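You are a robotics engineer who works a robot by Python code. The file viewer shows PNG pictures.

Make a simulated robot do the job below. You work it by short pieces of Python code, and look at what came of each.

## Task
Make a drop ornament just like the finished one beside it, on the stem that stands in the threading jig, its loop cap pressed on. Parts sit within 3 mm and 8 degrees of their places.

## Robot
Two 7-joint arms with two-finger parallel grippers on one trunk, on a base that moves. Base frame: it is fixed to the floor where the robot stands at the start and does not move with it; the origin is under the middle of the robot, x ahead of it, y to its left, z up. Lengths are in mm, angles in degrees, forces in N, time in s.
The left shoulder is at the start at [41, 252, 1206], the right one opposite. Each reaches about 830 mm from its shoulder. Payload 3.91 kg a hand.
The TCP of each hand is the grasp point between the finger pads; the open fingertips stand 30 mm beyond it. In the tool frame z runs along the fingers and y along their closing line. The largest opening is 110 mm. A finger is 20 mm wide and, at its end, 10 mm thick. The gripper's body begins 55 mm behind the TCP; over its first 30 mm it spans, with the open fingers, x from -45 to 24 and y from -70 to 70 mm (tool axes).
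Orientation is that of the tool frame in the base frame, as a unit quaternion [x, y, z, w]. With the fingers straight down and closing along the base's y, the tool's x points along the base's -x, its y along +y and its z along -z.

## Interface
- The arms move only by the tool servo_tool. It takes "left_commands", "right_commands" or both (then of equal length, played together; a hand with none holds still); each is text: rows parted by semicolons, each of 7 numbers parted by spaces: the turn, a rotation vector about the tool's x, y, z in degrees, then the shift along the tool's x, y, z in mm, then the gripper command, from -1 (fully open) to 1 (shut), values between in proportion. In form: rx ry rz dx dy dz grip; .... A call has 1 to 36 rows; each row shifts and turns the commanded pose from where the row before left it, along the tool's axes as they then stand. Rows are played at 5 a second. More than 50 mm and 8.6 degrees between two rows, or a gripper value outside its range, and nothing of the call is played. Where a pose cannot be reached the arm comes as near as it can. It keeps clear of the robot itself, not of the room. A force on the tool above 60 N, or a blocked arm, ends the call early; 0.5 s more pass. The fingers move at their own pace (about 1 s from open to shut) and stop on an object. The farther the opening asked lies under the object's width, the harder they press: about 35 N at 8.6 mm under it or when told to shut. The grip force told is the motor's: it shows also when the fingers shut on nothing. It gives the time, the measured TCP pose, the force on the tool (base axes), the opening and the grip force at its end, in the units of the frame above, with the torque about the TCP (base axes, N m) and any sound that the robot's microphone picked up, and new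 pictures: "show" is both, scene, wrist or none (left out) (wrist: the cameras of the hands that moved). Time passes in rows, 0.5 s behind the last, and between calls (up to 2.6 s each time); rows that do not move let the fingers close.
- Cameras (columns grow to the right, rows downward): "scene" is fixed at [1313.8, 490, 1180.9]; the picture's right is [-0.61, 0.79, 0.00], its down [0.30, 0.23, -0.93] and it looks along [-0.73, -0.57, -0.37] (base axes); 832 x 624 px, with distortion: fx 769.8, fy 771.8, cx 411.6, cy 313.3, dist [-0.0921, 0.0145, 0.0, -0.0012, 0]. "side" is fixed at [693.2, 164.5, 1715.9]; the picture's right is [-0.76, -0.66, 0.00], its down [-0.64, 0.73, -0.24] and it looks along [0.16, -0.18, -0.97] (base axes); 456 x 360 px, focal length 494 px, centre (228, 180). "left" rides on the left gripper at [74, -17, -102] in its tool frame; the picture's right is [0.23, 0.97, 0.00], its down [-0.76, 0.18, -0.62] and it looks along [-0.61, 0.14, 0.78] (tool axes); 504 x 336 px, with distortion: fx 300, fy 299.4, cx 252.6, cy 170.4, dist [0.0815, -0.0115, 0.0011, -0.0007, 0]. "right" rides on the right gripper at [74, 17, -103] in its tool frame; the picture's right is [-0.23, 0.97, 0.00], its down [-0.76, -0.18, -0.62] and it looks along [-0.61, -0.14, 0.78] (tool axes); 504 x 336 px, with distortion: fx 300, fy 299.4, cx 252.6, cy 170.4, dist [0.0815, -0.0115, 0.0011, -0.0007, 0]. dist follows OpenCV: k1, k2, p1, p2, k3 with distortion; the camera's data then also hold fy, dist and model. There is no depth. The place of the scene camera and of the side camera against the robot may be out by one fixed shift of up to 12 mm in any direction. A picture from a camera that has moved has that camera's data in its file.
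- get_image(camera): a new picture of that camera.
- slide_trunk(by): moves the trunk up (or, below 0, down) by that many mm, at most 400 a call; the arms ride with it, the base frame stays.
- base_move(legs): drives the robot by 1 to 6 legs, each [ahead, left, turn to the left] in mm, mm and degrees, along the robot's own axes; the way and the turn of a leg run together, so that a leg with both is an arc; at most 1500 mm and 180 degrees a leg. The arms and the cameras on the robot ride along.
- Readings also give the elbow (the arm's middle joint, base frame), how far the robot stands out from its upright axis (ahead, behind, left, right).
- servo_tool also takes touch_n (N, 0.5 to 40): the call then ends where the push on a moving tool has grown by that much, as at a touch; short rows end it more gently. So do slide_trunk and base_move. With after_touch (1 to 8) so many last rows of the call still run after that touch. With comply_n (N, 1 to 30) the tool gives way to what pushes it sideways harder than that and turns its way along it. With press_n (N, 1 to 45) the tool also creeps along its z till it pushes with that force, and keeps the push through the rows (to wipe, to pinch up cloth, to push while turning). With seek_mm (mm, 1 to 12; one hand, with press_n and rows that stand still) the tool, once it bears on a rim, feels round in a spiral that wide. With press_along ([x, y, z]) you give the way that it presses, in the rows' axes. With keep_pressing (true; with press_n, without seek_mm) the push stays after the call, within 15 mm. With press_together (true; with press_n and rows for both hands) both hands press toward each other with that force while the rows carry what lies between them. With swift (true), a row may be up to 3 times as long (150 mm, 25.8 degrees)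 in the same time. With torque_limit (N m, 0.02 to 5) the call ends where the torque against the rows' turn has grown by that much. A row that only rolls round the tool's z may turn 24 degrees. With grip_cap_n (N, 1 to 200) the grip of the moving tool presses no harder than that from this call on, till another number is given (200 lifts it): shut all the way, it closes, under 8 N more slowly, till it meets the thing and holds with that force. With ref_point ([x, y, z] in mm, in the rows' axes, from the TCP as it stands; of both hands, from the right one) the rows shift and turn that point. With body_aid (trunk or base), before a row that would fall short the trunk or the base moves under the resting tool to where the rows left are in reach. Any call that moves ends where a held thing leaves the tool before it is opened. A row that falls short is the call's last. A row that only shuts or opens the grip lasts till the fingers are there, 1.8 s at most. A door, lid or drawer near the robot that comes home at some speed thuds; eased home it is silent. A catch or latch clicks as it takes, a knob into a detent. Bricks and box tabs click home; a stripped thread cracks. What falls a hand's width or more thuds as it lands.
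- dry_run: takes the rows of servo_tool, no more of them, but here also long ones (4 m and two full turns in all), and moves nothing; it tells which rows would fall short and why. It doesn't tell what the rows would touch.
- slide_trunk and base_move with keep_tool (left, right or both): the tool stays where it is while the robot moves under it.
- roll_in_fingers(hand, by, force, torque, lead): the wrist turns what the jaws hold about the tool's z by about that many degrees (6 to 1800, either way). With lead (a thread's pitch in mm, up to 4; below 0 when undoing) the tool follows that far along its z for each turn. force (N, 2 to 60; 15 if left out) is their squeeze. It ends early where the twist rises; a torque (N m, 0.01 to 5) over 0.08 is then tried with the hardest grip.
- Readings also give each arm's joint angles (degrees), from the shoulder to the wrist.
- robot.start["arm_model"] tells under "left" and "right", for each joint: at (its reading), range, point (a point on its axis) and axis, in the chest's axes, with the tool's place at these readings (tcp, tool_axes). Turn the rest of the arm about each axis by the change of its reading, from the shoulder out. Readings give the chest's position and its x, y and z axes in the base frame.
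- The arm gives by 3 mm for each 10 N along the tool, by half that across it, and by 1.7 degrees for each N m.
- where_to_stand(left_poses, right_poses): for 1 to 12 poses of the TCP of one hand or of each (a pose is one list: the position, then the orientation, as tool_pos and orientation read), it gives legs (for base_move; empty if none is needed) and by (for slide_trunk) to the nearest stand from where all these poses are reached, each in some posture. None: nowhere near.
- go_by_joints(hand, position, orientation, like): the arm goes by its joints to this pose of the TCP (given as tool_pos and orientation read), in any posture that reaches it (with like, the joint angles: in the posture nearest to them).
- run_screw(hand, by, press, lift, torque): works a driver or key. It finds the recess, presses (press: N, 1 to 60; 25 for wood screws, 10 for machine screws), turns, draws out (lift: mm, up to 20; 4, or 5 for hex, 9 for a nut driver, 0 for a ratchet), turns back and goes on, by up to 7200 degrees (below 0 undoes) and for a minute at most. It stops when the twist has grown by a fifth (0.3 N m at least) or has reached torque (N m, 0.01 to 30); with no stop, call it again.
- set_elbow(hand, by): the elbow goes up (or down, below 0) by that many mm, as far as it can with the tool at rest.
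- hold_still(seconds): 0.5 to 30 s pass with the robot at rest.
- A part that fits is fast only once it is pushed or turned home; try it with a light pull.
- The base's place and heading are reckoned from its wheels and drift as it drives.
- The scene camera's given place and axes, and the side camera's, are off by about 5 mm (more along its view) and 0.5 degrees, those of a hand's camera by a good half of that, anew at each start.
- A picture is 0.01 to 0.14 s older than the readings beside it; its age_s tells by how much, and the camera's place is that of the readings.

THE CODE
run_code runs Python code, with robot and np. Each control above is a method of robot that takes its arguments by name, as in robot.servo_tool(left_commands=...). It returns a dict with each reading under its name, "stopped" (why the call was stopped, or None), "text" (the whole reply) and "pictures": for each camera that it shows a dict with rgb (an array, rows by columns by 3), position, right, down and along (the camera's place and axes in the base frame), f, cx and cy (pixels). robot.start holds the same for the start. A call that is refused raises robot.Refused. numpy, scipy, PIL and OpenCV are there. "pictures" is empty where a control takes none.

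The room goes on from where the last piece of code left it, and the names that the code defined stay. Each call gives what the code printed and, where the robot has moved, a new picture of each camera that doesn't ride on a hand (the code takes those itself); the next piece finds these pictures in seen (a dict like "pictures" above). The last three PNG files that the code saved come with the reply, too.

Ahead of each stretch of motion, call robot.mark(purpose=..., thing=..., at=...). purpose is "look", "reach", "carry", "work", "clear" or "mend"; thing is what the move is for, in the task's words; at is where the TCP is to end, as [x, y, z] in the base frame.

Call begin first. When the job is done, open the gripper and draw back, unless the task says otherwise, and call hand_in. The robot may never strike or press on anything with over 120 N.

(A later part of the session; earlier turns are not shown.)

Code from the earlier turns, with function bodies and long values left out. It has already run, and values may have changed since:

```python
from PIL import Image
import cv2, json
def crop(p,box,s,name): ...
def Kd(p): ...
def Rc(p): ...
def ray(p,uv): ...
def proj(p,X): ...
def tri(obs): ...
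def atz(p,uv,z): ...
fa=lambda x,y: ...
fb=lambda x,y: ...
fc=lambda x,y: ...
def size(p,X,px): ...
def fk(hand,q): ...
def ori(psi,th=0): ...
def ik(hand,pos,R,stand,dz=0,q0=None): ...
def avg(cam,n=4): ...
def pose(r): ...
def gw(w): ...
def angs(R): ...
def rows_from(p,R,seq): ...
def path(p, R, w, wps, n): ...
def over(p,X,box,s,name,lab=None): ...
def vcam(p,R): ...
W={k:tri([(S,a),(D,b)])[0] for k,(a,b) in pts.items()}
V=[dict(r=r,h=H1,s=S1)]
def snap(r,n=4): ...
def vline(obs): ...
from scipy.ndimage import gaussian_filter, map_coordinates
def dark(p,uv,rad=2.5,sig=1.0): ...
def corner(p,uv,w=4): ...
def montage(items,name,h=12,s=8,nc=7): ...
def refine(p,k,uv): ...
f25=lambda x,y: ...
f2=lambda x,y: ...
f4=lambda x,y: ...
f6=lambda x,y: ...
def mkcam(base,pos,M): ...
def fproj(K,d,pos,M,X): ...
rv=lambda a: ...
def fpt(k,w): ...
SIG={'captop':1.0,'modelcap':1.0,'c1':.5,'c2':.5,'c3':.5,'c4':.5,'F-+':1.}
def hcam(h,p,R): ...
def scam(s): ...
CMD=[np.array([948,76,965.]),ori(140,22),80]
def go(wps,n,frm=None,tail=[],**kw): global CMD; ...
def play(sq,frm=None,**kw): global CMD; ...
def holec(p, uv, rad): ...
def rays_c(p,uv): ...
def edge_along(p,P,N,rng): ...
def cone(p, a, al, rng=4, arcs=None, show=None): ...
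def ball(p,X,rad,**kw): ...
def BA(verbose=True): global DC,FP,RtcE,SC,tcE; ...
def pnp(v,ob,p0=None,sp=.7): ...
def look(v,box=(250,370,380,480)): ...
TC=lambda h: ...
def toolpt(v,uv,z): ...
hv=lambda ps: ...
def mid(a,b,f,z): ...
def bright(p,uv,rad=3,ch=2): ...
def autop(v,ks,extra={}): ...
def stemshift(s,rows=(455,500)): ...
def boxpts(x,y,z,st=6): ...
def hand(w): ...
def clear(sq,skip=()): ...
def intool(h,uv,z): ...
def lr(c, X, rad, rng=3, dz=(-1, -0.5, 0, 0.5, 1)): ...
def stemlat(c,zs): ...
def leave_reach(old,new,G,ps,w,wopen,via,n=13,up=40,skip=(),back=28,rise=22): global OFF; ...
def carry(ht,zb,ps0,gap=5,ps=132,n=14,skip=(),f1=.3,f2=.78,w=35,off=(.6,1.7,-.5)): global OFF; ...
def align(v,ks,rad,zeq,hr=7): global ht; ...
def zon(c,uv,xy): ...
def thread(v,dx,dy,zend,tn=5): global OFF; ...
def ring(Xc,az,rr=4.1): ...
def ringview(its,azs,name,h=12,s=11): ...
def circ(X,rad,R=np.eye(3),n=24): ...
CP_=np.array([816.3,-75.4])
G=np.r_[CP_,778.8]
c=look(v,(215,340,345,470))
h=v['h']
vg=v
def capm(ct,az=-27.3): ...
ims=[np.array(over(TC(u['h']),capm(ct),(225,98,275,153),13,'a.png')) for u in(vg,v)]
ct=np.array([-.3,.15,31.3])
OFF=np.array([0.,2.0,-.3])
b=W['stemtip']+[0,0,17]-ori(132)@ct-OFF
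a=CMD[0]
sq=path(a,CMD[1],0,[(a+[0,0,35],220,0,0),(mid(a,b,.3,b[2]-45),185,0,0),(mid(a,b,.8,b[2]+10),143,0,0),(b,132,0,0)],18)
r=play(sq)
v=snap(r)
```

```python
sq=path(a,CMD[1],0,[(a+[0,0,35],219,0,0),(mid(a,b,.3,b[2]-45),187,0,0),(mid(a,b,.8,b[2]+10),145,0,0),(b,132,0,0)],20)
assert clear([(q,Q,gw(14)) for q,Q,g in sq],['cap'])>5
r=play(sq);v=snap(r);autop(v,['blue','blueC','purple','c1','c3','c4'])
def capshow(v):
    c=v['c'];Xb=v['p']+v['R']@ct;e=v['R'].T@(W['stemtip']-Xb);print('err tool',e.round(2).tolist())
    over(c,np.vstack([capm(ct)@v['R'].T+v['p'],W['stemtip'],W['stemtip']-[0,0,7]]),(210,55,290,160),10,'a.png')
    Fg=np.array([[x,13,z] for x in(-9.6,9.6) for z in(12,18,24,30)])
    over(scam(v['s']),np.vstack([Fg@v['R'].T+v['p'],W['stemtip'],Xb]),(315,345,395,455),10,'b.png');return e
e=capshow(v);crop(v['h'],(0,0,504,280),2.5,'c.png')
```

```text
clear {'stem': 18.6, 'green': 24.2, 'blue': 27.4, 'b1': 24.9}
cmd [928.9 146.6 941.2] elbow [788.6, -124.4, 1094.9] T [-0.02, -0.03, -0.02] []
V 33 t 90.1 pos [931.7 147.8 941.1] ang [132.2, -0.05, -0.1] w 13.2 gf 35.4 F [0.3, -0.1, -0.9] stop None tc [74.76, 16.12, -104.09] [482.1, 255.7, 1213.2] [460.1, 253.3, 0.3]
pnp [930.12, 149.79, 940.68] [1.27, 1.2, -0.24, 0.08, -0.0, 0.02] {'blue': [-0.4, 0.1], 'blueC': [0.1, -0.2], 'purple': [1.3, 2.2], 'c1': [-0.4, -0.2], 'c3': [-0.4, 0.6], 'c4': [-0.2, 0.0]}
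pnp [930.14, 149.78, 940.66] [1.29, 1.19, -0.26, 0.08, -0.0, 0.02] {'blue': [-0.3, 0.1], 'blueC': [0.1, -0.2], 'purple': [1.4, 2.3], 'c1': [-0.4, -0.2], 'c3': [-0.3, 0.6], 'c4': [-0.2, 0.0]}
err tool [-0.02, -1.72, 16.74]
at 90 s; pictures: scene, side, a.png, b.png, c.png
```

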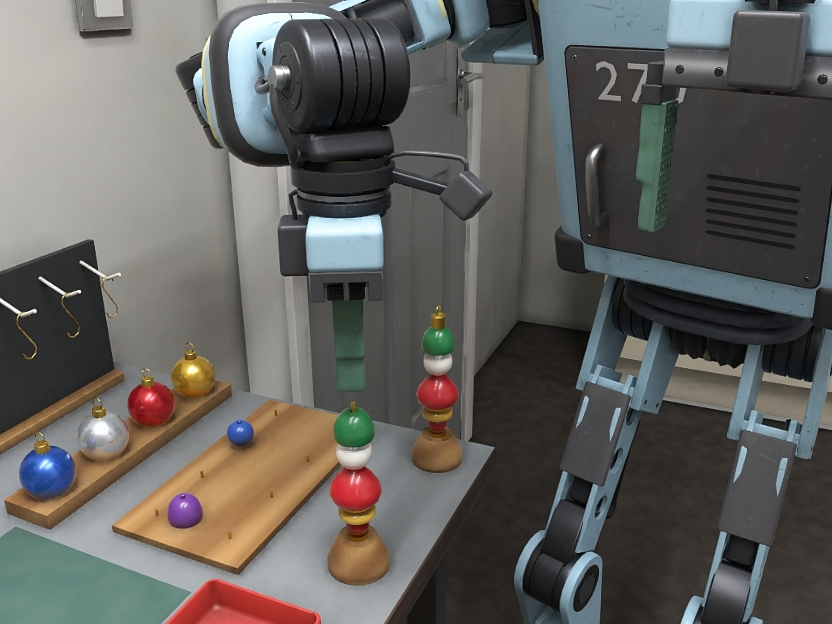

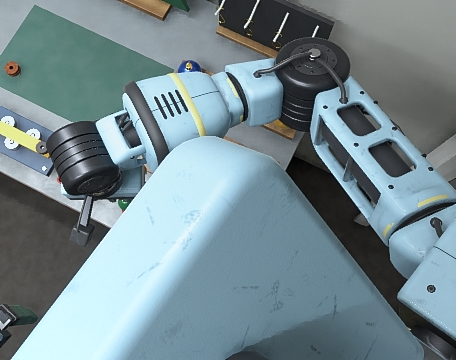

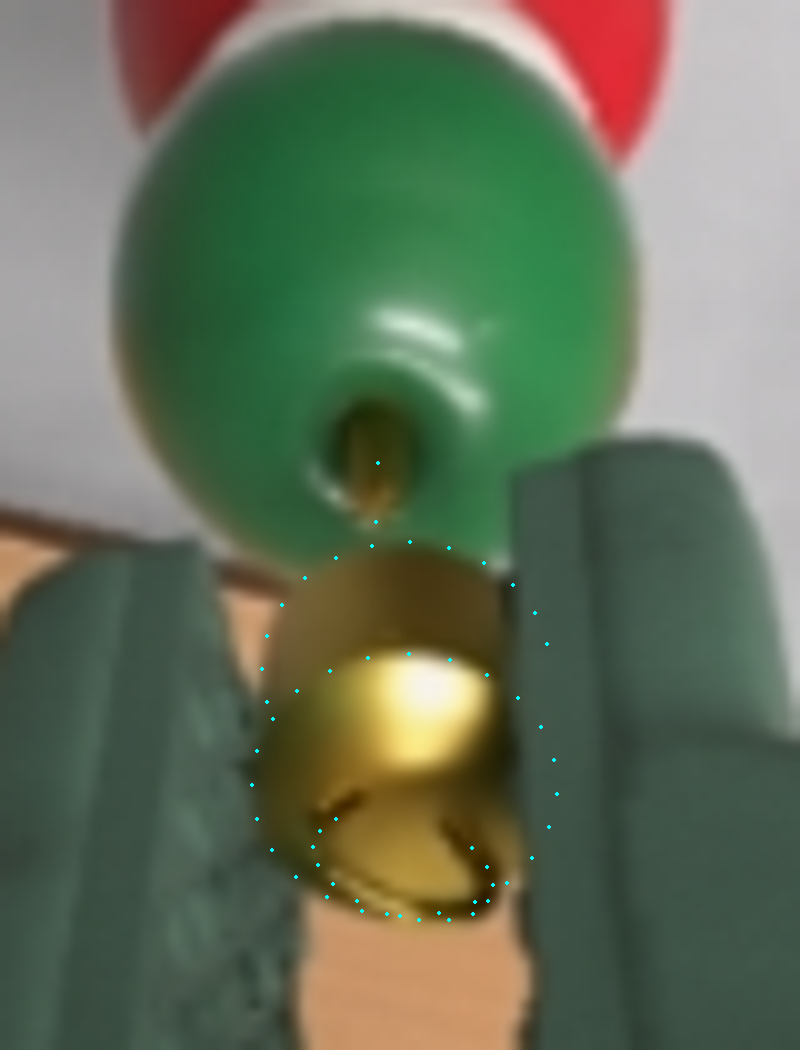

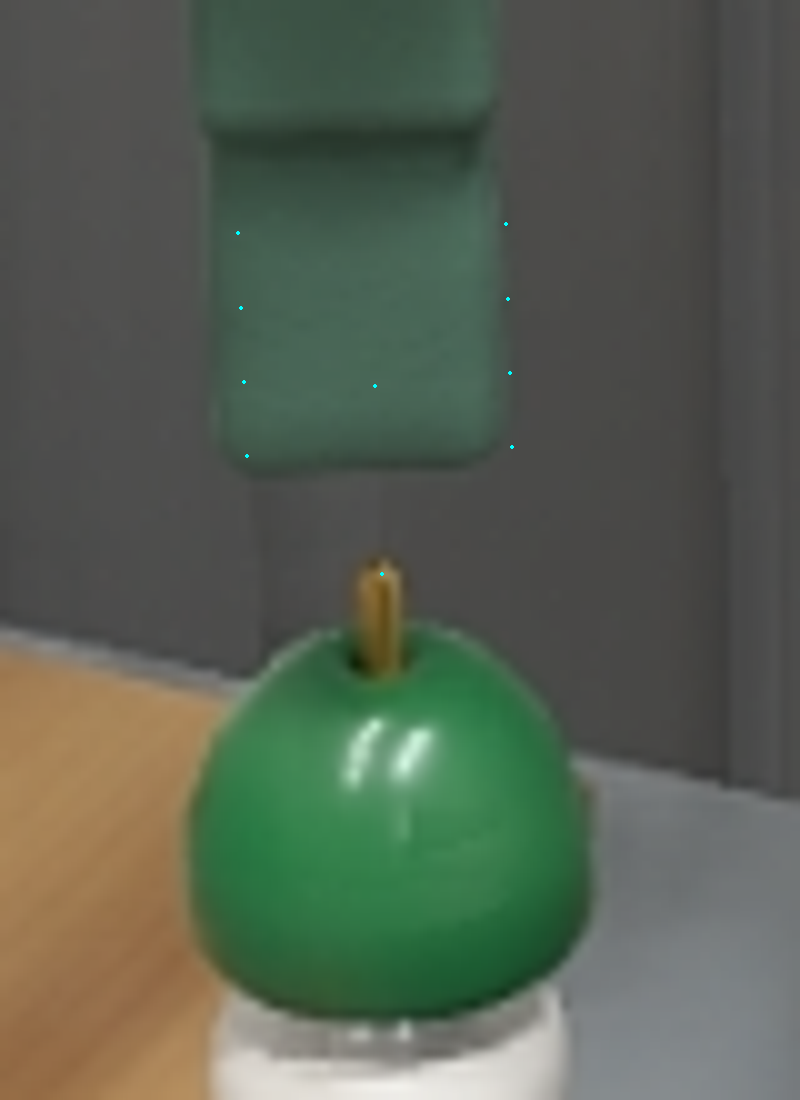

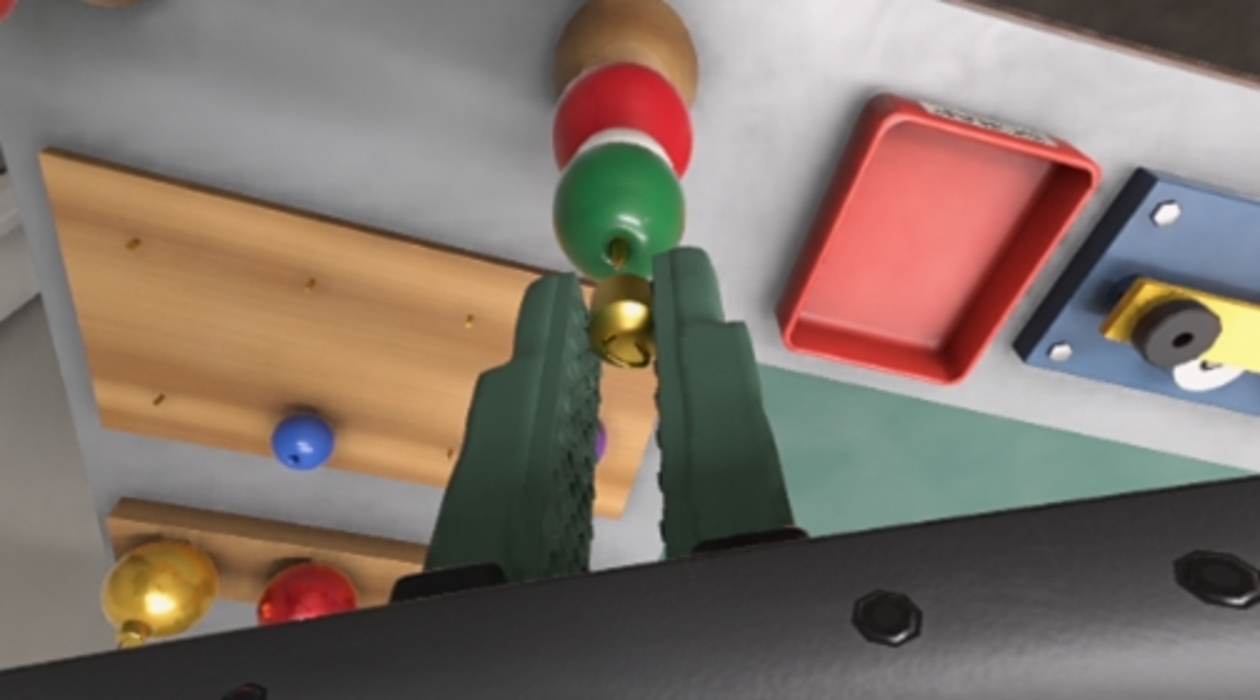

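```python
def fingx(v):
    sc=scam(v['s']);out=[]
    for z in range(16,28,2):
        X=v['p']+v['R']@[0,v['r']['right_width']/2+5,z];n=np.cross(X-sc['position'],[0,0,1]);n/=np.linalg.norm(n);t=np.arange(-13,13.01,.05);P=proj(sc,X+t[:,None]*n)
        Z=np.stack([map_coordinates(sc['f32'][...,k],[P[:,1],P[:,0]],order=1) for k in range(3)],1);e=[]
        for sg in(-1,1):
            i=Z[np.abs(t-sg*8)<.4].mean(0);o=Z[np.abs(t-sg*12.4)<.3].mean(0);al=np.clip((Z-o)@(i-o)/((i-o)@(i-o)),0,1);m=(sg*t>8)&(sg*t<12.4);e.append(sg*(8+al[m].sum()*.05))
        out.append([np.mean(e),e[1]-e[0]])
    return np.median(out,0).round(2).tolist()
for i in(13,18,23,28,33):print(i,fingx(V[i]))
print('green top z',zon(SC,(315+38.2-.5,345+65.5-.5),W['stemtip'][:2]),'tip end',zon(SC,(315+38.2-.5,345+55.8-.5),W['stemtip'][:2]))
mx=W['modelcap'][:2];over(scam(v['s']),np.vstack([circ(np.r_[mx,z],7) for z in(886,896.7)]),(420,298,460,340),18,'a.png')
```

```text
13 [-0.20999999344348907, 21.030000686645508]
18 [-0.5799999833106995, 20.649999618530273]
23 [-0.20000000298023224, 21.040000915527344]
28 [-0.7099999785423279, 20.110000610351562]
33 [-0.7099999785423279, 19.700000762939453]
green top z 885.6976952793686 tip end 893.9961225569828
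at 90 s; pictures: a.png
```

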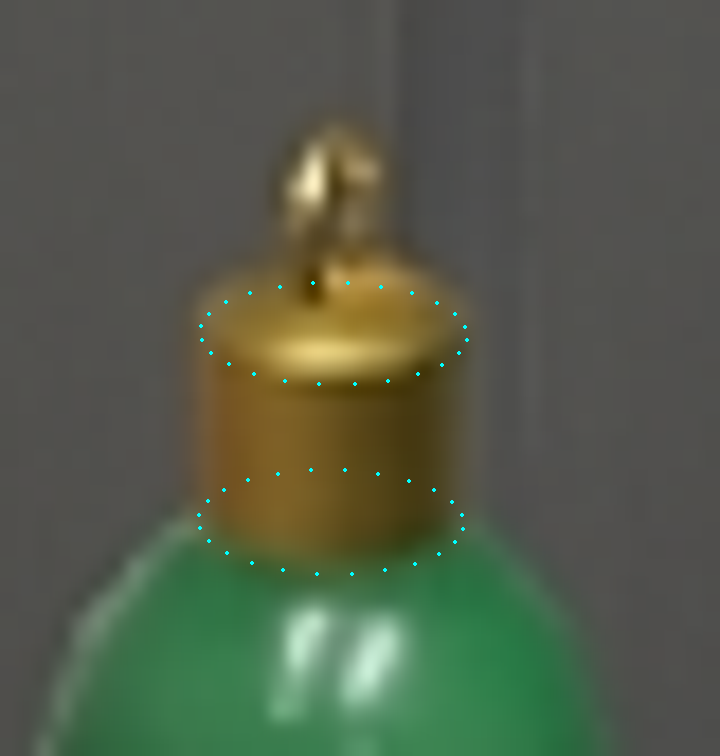

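```python
OFF=v['p']-CMD[0];d=v['R']@[.8,-1.7,0];d[2]=0;a=CMD[0]+d
r=play([(a-[0,0,z],CMD[1],1) for z in(4,9,12.5,14.3)])
v=snap(r);autop(v,['blue','blueC','c1','c3','c4']);e=capshow(v);print(fingx(v))
def grn(v): return ball(v['c'],np.r_[W['stemtip'][:2],869.5],15.3,arcs=[(165,375)])
for u in(V[-2],v):
    g=grn(u);X=atz(u['c'],g[0],869.5);print(g,(u['R'].T@(X-np.r_[W['stemtip'][:2],869.5])).round(2).tolist())
```

```text
cmd [927.1 146.  926.9] elbow [791.1, -128.4, 1086.7] T [0.01, 0.0, -0.02] []
V 34 t 91.2 pos [927.5 147.1 925.7] ang [132.2, 0.0, 0.0] w 13.2 gf 35.1 F [0.4, 0.5, -1.0] stop None tc [73.87, 16.5, -104.1] [482.0, 255.5, 1213.2] [460.1, 253.3, 0.3]
pnp [927.06, 148.92, 926.72] [-1.29, -0.31, 0.36, -0.03, 0.07, -0.01] {'blue': [-0.5, 0.2], 'blueC': [0.1, -0.0], 'c1': [-0.2, -0.3], 'c4': [-0.2, 0.3]}
pnp [927.06, 148.71, 926.64] [-1.29, -0.52, 0.28, -0.01, 0.13, 0.03] {'blue': [-0.5, 0.1], 'blueC': [0.1, -0.1], 'c1': [-0.1, -0.2], 'c3': [-0.4, 0.8], 'c4': [-0.2, 0.2]}
err tool [-1.34, 1.31, 2.71]
[-0.5699999928474426, 19.299999237060547]
(array([247.2,  84.8]), 15.41, 0.09, 70) [2.32, 0.27, 0.0]
(array([253.7,  96.1]), 15.47, 0.11, 70) [2.32, 0.78, 0.0]
at 91 s; pictures: scene, side, a.png, b.png
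```

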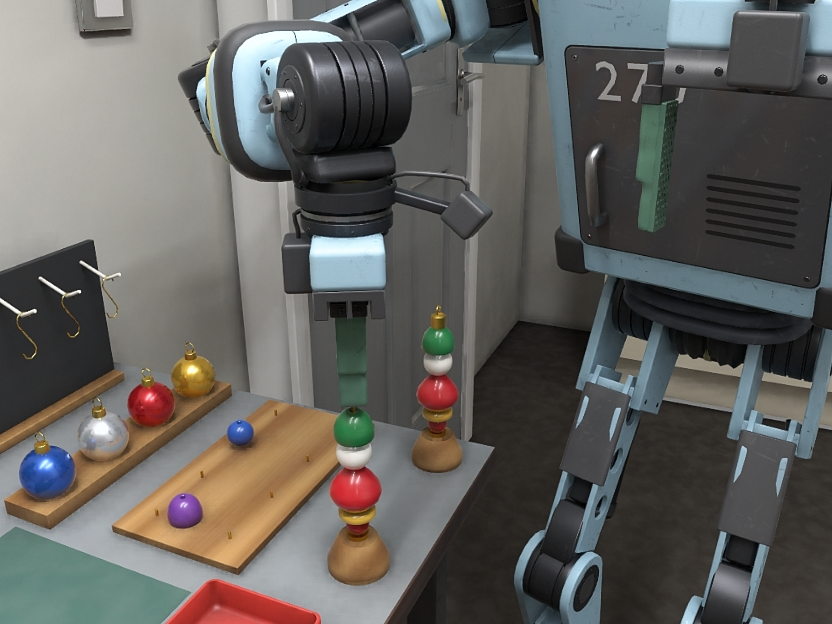

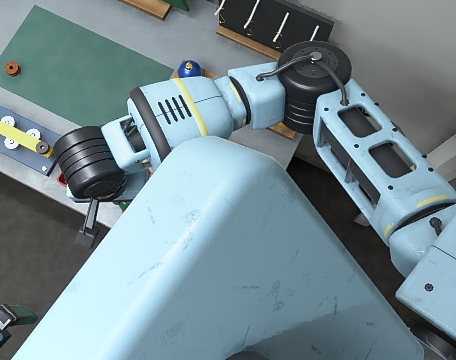

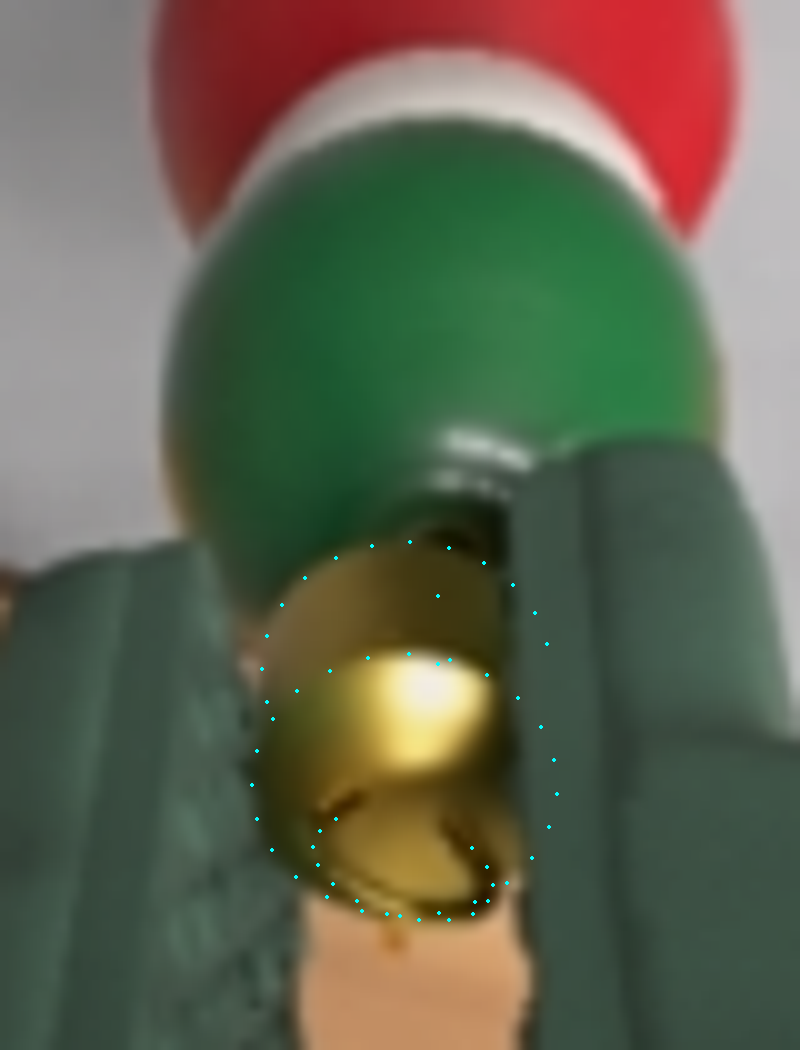

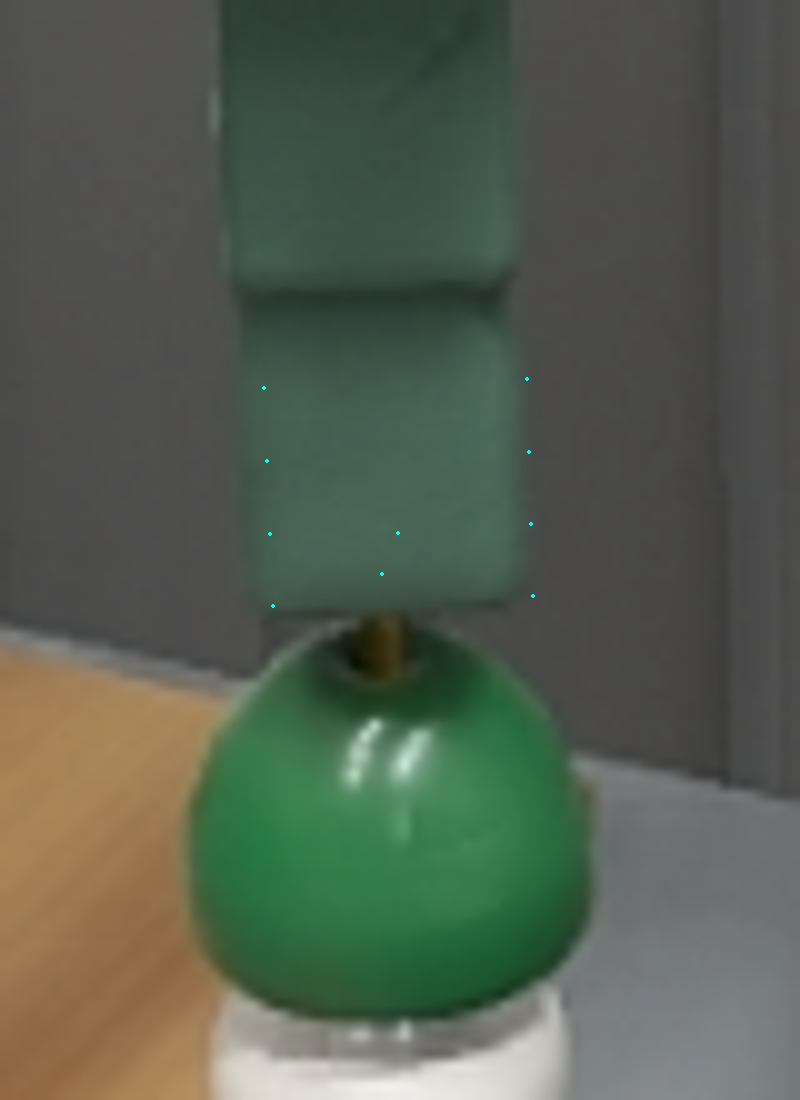

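```python
OFF=v['p']-CMD[0];d=v['R']@[-.55,1.65,0];d[2]=0;a=CMD[0]+d
r=play([(a-[0,0,z],CMD[1],1) for z in(.2,.6,1.3,2.2,3.0)],touch_n=3)
v=snap(r)
W['gC']=atz(V[33]['c'],grn(V[33])[0],869.5);SIG['gC']=.1
def cappose(v):
    autop(v,['blue','blueC','c1','c3','c4']);g=grn(v);autop(v,['blue','blueC','c1','c3','c4'],{'gC':g[0]});e=capshow(v);print(fingx(v),g);return e
e=cappose(v)
```

```text
cmd [928.6 146.7 923.9] elbow [784.8, -124.1, 1086.9] T [0.01, 0.01, -0.02] []
V 35 t 92.6 pos [929.8 147.7 924.3] ang [132.1, 0.05, 0.1] w 13.2 gf 35.2 F [0.6, 0.8, 1.8] stop None tc [74.12, 15.2, -102.61] [482.0, 255.5, 1213.2] [460.1, 253.3, 0.3]
pnp [929.41, 148.69, 924.07] [0.76, -0.72, 0.43, -0.05, 0.02, 0.04] {'blue': [-0.4, 0.2], 'blueC': [0.1, -0.0], 'c1': [-0.3, -0.3], 'c4': [-0.3, 0.4]}
pnp [929.41, 148.73, 924.09] [0.76, -0.69, 0.45, -0.05, 0.02, 0.04] {'blue': [-0.4, 0.2], 'blueC': [0.1, -0.0], 'c1': [-0.3, -0.3], 'c4': [-0.3, 0.4]}
pnp [929.0, 148.66, 923.89] [0.35, -0.75, 0.26, -0.06, 0.0, 0.12] {'gC': [-0.0, -0.0], 'blue': [-0.3, 0.3], 'blueC': [0.2, -0.0], 'c1': [-0.3, -0.2], 'c4': [-0.3, 0.3]}
pnp [928.99, 148.67, 923.91] [0.35, -0.75, 0.27, -0.06, 0.0, 0.12] {'gC': [-0.0, -0.0], 'blue': [-0.4, 0.2], 'blueC': [0.2, -0.0], 'c1': [-0.2, -0.2], 'c4': [-0.3, 0.3]}
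err tool [0.04, -0.19, -0.01]
[-1.1699999570846558, 20.389999389648438] (array([249.4,  96.7]), 15.48, 0.17, 68)
at 93 s; pictures: scene, side, a.png, b.png
```

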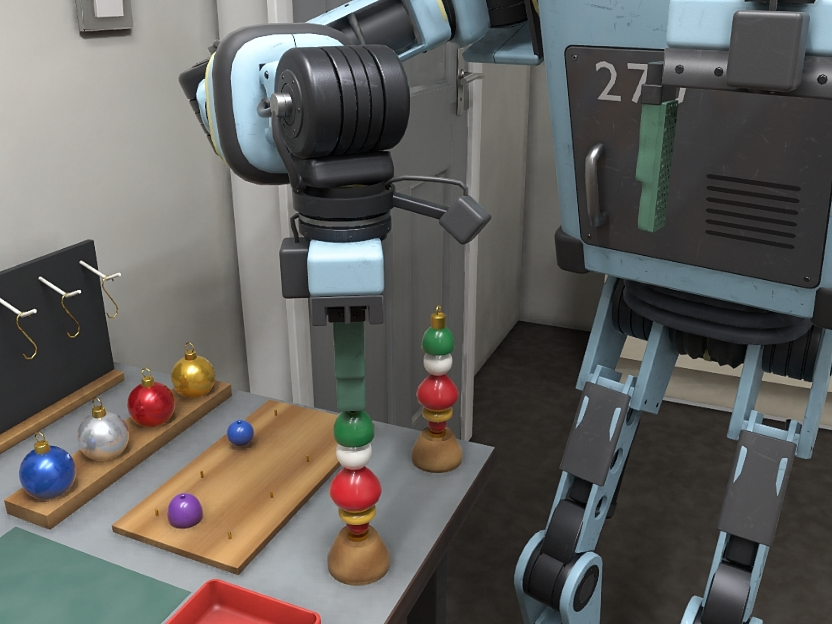

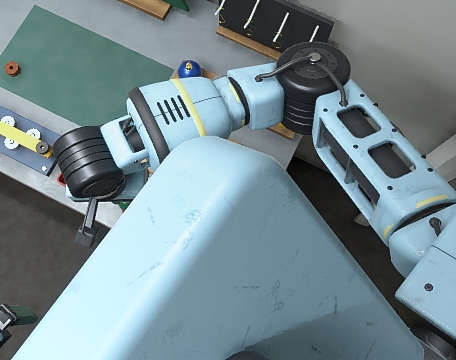

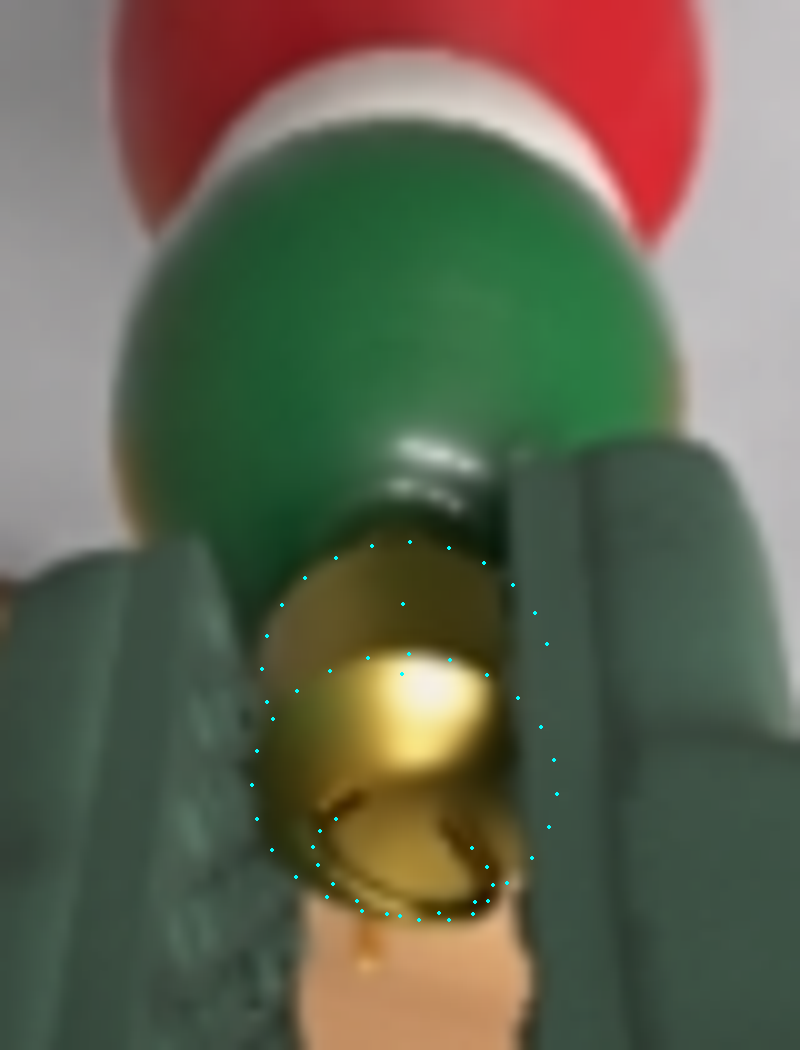

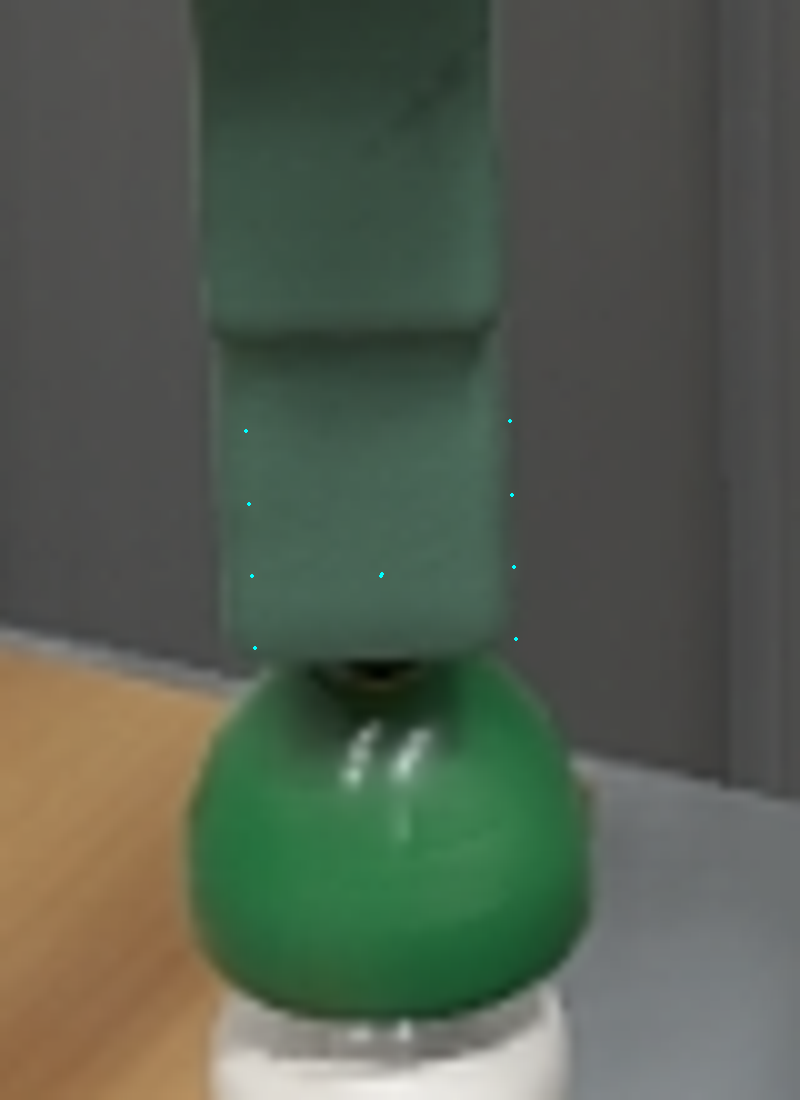

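```python
robot.mark(purpose='work',thing='loop cap',at=[929,148.8,917.6])
OFF=v['p']-CMD[0];d=v['R']@[.6,0,0];d[2]=0;a=CMD[0]+d
r=play([(a-[0,0,z],CMD[1],1) for z in(0,.4,1.0,1.8,2.5,2.5,2.5)])
v=snap(r);e=cappose(v)
```

```text
cmd [928.2 147.2 921.4] elbow [782.4, -122.3, 1084.7] T [-0.01, 0.02, 0.01] []
V 36 t 94.1 pos [928.1 148.2 922.2] ang [132.1, 0.05, 0.1] w 13.2 gf 35.2 F [0.1, -0.3, 0.1] stop None tc [72.96, 17.38, -102.21] [482.0, 255.5, 1213.2] [460.1, 253.3, 0.3]
pnp [929.05, 148.97, 921.87] [0.46, -0.14, 0.46, -0.03, 0.03, 0.04] {'blue': [-0.7, -0.0], 'blueC': [0.1, 0.0], 'c1': [0.0, -0.3], 'c4': [-0.3, 0.3]}
pnp [929.05, 148.97, 921.87] [0.46, -0.14, 0.46, -0.03, 0.03, 0.04] {'blue': [-0.6, -0.0], 'blueC': [0.1, 0.0], 'c1': [0.0, -0.3], 'c4': [-0.3, 0.3]}
pnp [928.64, 149.29, 921.72] [0.05, 0.18, 0.31, -0.09, 0.01, 0.12] {'gC': [-0.0, -0.0], 'blue': [-0.6, 0.0], 'blueC': [0.2, 0.0], 'c1': [-0.0, -0.2], 'c4': [-0.3, 0.3]}
pnp [928.64, 149.29, 921.73] [0.05, 0.18, 0.32, -0.09, 0.01, 0.13] {'gC': [-0.0, -0.0], 'blue': [-0.6, 0.1], 'blueC': [0.2, 0.0], 'c1': [-0.0, -0.2], 'c4': [-0.3, 0.2]}
err tool [-0.65, -0.33, -2.19]
[-1.100000023841858, 20.350000381469727] (array([249.5,  99.7]), 15.43, 0.17, 66)
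at 94 s; pictures: scene, side, a.png, b.png
```

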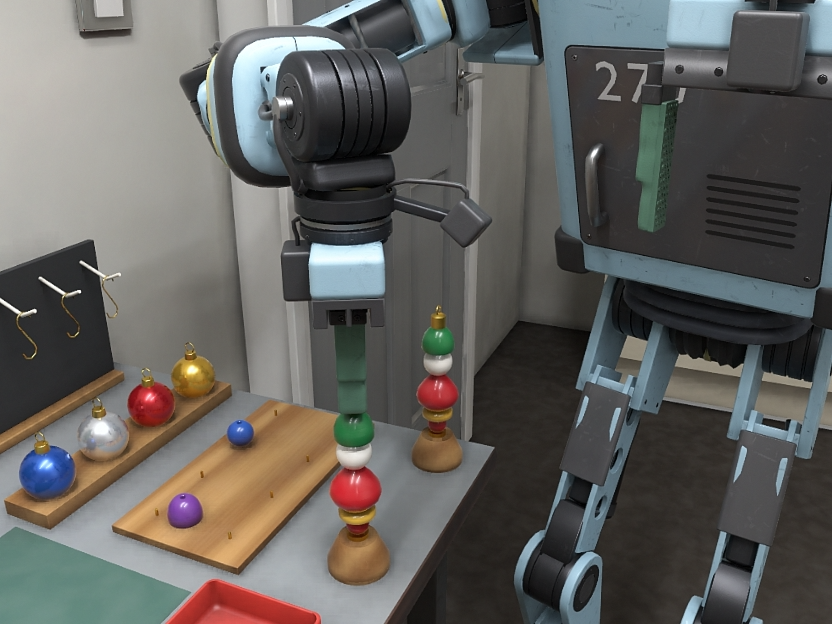

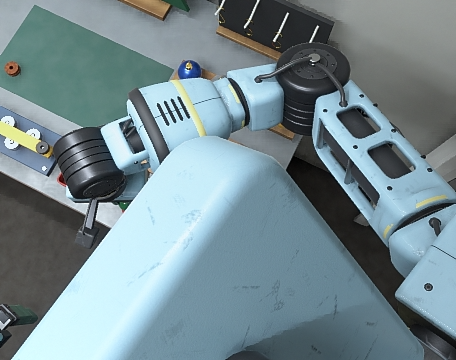

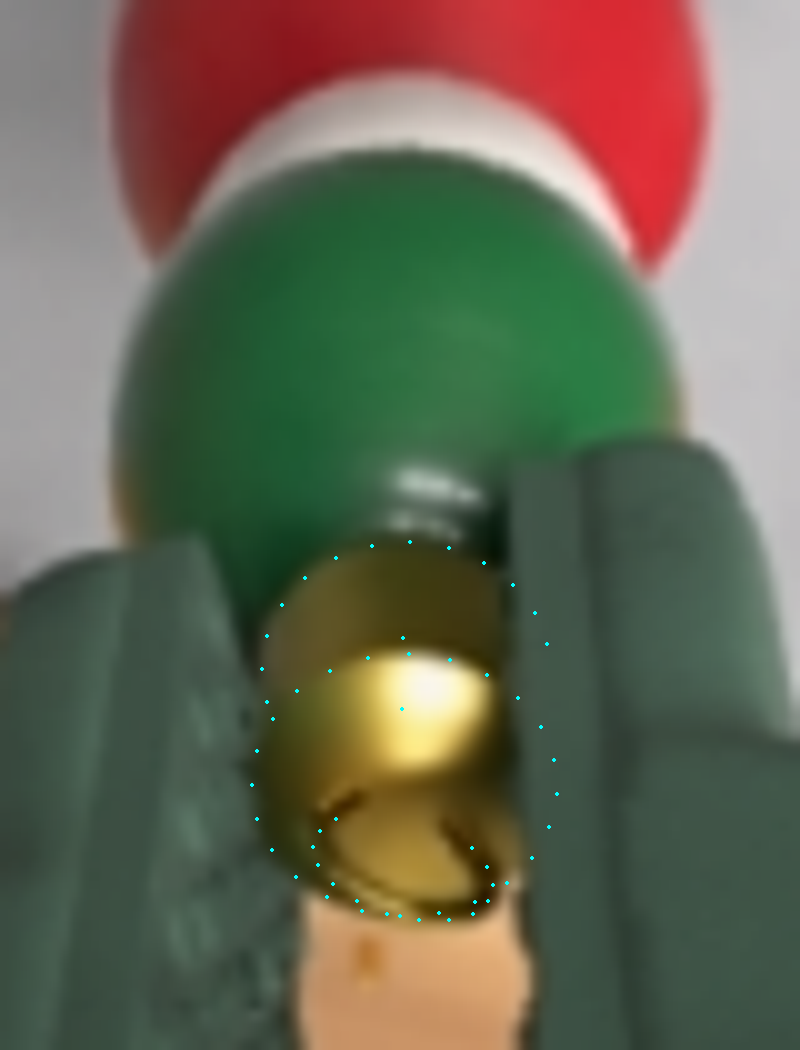

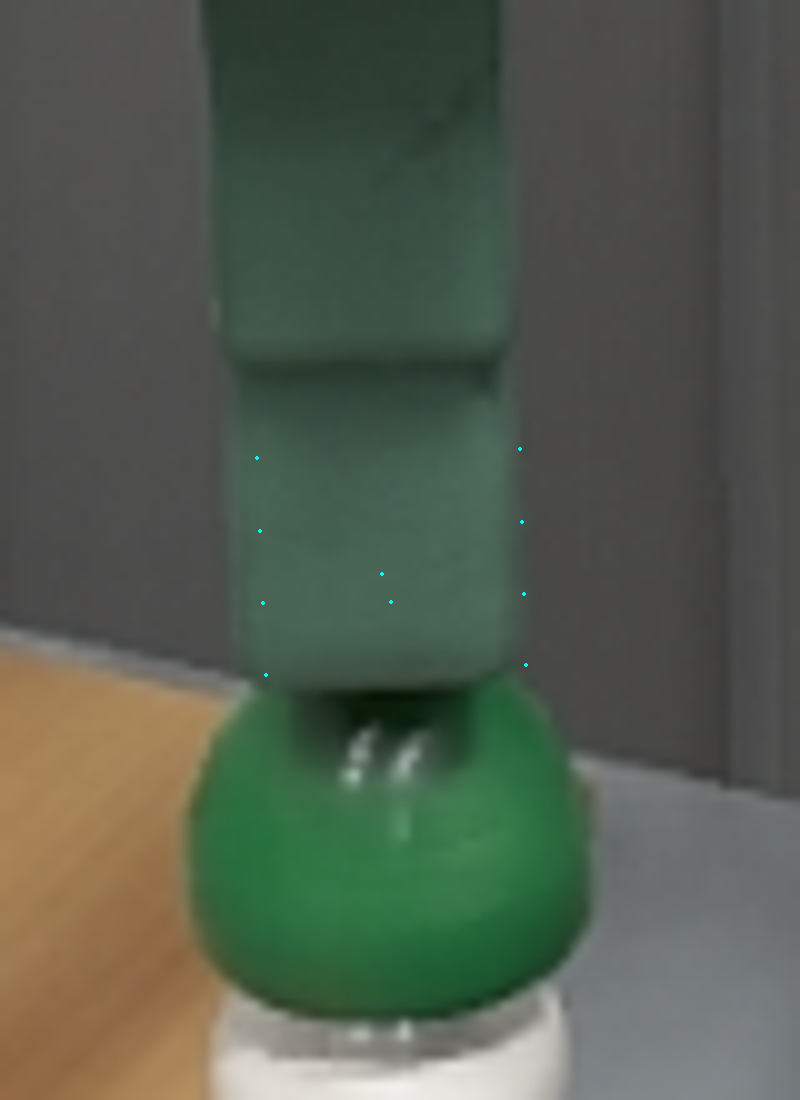

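```python
OFF=v['p']-CMD[0];a=CMD[0].copy();A0=a.copy();OFF0=OFF.copy()
r=play([(a-[0,0,z],CMD[1],1) for z in(1.2,2.5,3.8,5,6.2,7.4,8.5,9.5,9.5,9.5,9.5)])
v=snap(r);OFF=OFF0+[0,0,.3*r['right_wrist_force'][2]];e=cappose(v)
```

```text
cmd [928.2 147.2 911.9] elbow [786.1, -124.9, 1080.7] T [0.02, 0.1, 0.03] ['heard: snap']
V 37 t 96.4 pos [931.  147.4 918.1] ang [132.1, 0.09, 0.21] w 13.2 gf 34.8 F [-1.3, -0.2, 12.4] stop None tc [76.26, 15.36, -104.22] [481.1, 255.9, 1212.9] [460.1, 253.3, 0.3]
pnp [929.65, 149.08, 917.09] [1.01, -0.21, 1.14, -0.05, 0.02, 0.08] {'blue': [-0.9, 0.0], 'blueC': [0.1, 0.0], 'c1': [0.3, -0.4], 'c4': [-0.2, 0.4]}
pnp [929.65, 149.1, 917.11] [1.01, -0.19, 1.16, -0.05, 0.02, 0.07] {'blue': [-0.9, 0.0], 'blueC': [0.1, 0.0], 'c1': [0.3, -0.3], 'c4': [-0.2, 0.4]}
pnp [928.81, 149.06, 916.76] [0.17, -0.24, 0.81, -0.08, -0.01, 0.26] {'gC': [-0.0, -0.0], 'blue': [-0.9, 0.0], 'blueC': [0.2, 0.0], 'c1': [0.3, -0.2], 'c4': [-0.4, 0.2]}
pnp [928.81, 149.05, 916.76] [0.17, -0.24, 0.81, -0.08, -0.01, 0.25] {'gC': [-0.0, -0.0], 'blue': [-0.8, 0.0], 'blueC': [0.2, 0.0], 'c1': [0.3, -0.1], 'c4': [-0.4, 0.2]}
err tool [-0.38, -0.35, -7.17]
[-0.7300000190734863, 19.969999313354492] (array([249.2, 103.5]), 15.31, 0.16, 64)
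at 96 s; pictures: scene, side, a.png, b.png
```

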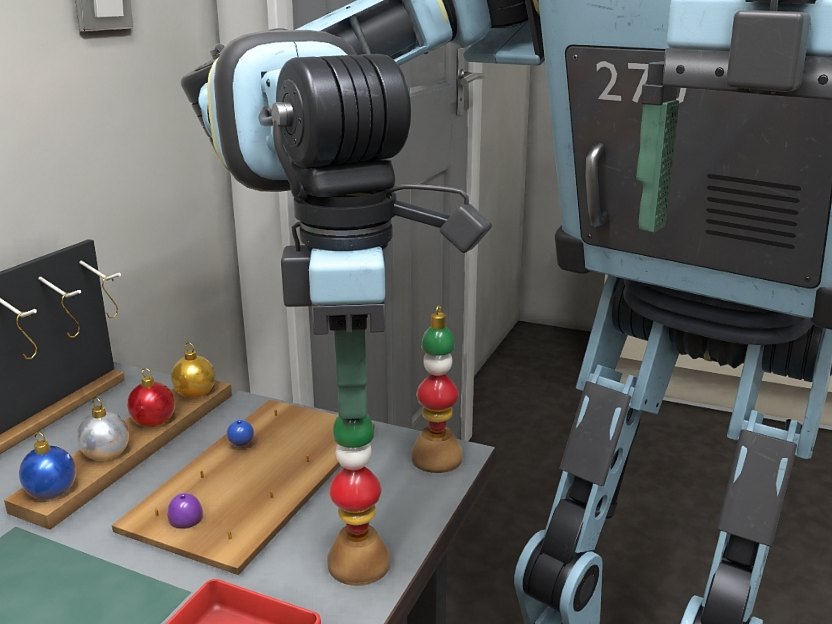

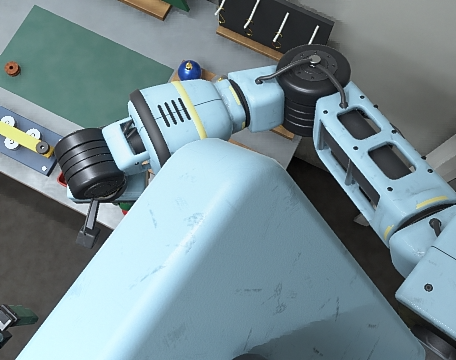

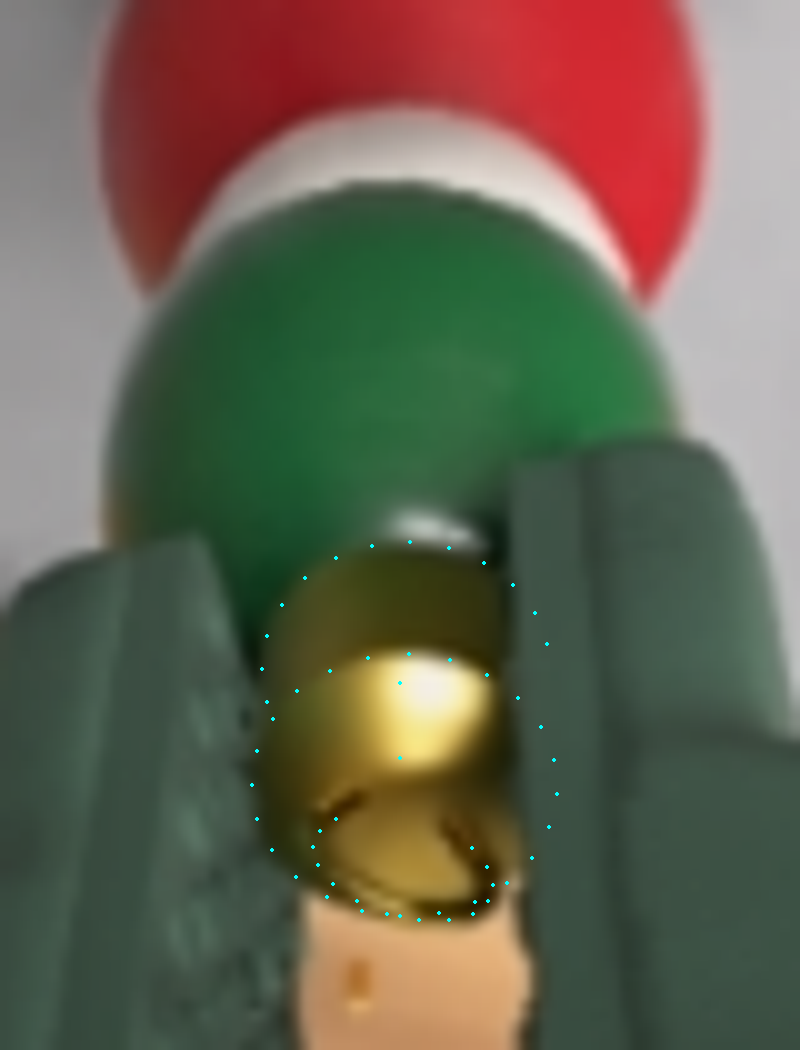

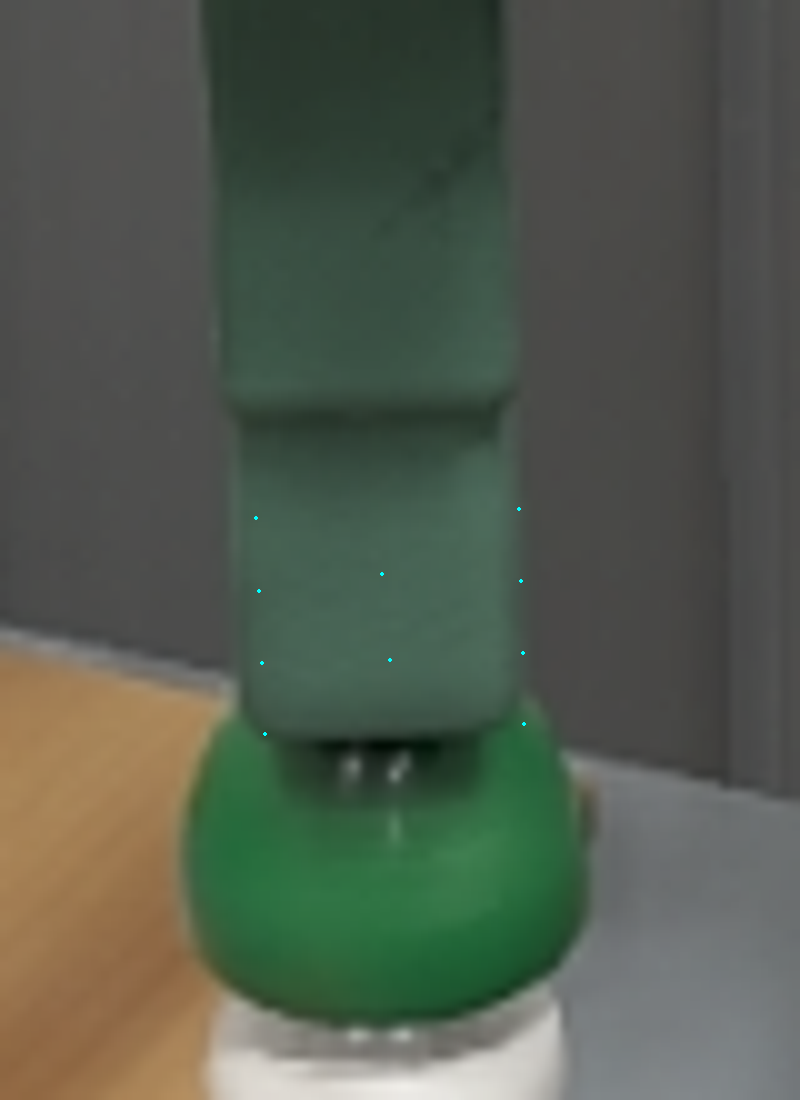

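```python
a=CMD[0].copy();vp=v
robot.mark(purpose='work',thing='loop cap',at=[929,148.8,918.5])
r=play([(np.r_[a[:2],z],CMD[1],1) for z in(914,916,917.3,918.3,918.3,918.3,918.3)])
v=snap(r);OFF=OFF0+[0,0,.3*r['right_wrist_force'][2]];e=cappose(v)
def shift(s1,s2,box):
    x0,y0,x1,y1=box;A=s1['f32'][y0:y1,x0:x1,1].copy();B=s2['f32'][y0:y1,x0:x1,1].copy()
    return cv2.findTransformECC(A,B,np.eye(2,3,dtype=np.float32),cv2.MOTION_TRANSLATION,(3,100,1e-6),None,3)[1][:,2].round(2).tolist()
for k,bx in {'hand':(285,240,395,335),'red':(325,462,388,512),'yel':(335,505,380,535),'jig':(322,545,395,590)}.items():print(k,shift(vp['s'],v['s'],bx),shift(V[36]['s'],v['s'],bx))
Image.fromarray(np.hstack([u['s']['rgb'][370:595,310:400] for u in(V[36],vp,v)])).resize((1080,900),Image.BICUBIC).save('b.png')
```

```text
cmd [928.2 147.2 918.3] elbow [786.1, -124.9, 1080.7] T [0.05, 0.01, -0.01] []
V 38 t 97.9 pos [931.1 147.2 918.2] ang [132.1, 0.1, -0.05] w 13.2 gf 34.7 F [-0.4, 0.9, -0.5] stop None tc [76.38, 15.52, -103.17] [482.4, 254.9, 1213.3] [460.1, 253.3, 0.3]
pnp [929.58, 149.34, 917.8] [0.94, 0.05, -0.65, 0.02, -0.01, 0.07] {'blue': [-0.6, 0.2], 'blueC': [0.1, -0.1], 'c1': [-0.1, -0.3], 'c4': [0.2, 0.6]}
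pnp [929.58, 149.34, 917.8] [0.94, 0.04, -0.66, 0.02, -0.01, 0.07] {'blue': [-0.6, 0.2], 'blueC': [0.1, -0.1], 'c1': [-0.1, -0.3], 'c4': [0.2, 0.6]}
pnp [928.62, 149.43, 917.53] [-0.02, 0.14, -0.92, -0.01, -0.04, 0.28] {'gC': [-0.0, -0.0], 'blue': [-0.5, 0.2], 'blueC': [0.1, -0.0], 'c1': [-0.1, 0.0], 'c4': [0.0, 0.4]}
pnp [928.62, 149.43, 917.53] [-0.02, 0.14, -0.93, -0.01, -0.04, 0.28] {'gC': [-0.0, -0.0], 'blue': [-0.6, 0.2], 'blueC': [0.2, -0.0], 'c1': [-0.1, 0.0], 'c4': [0.0, 0.4]}
err tool [-0.8, -0.39, -6.4]
[-1.0399999618530273, 20.079999923706055] (array([249.5, 103.6]), 15.4, 0.15, 64)
hand [-0.3100000023841858, 0.10000000149011612] [-0.10000000149011612, 5.639999866485596]
red [-0.3499999940395355, -0.07999999821186066] [-0.5899999737739563, 0.10000000149011612]
yel [-0.3199999928474426, -0.10000000149011612] [-0.44999998807907104, 0.05000000074505806]
jig [-0.009999999776482582, 0.009999999776482582] [-0.0, -0.0]
at 98 s; pictures: scene, side, a.png, b.png
```

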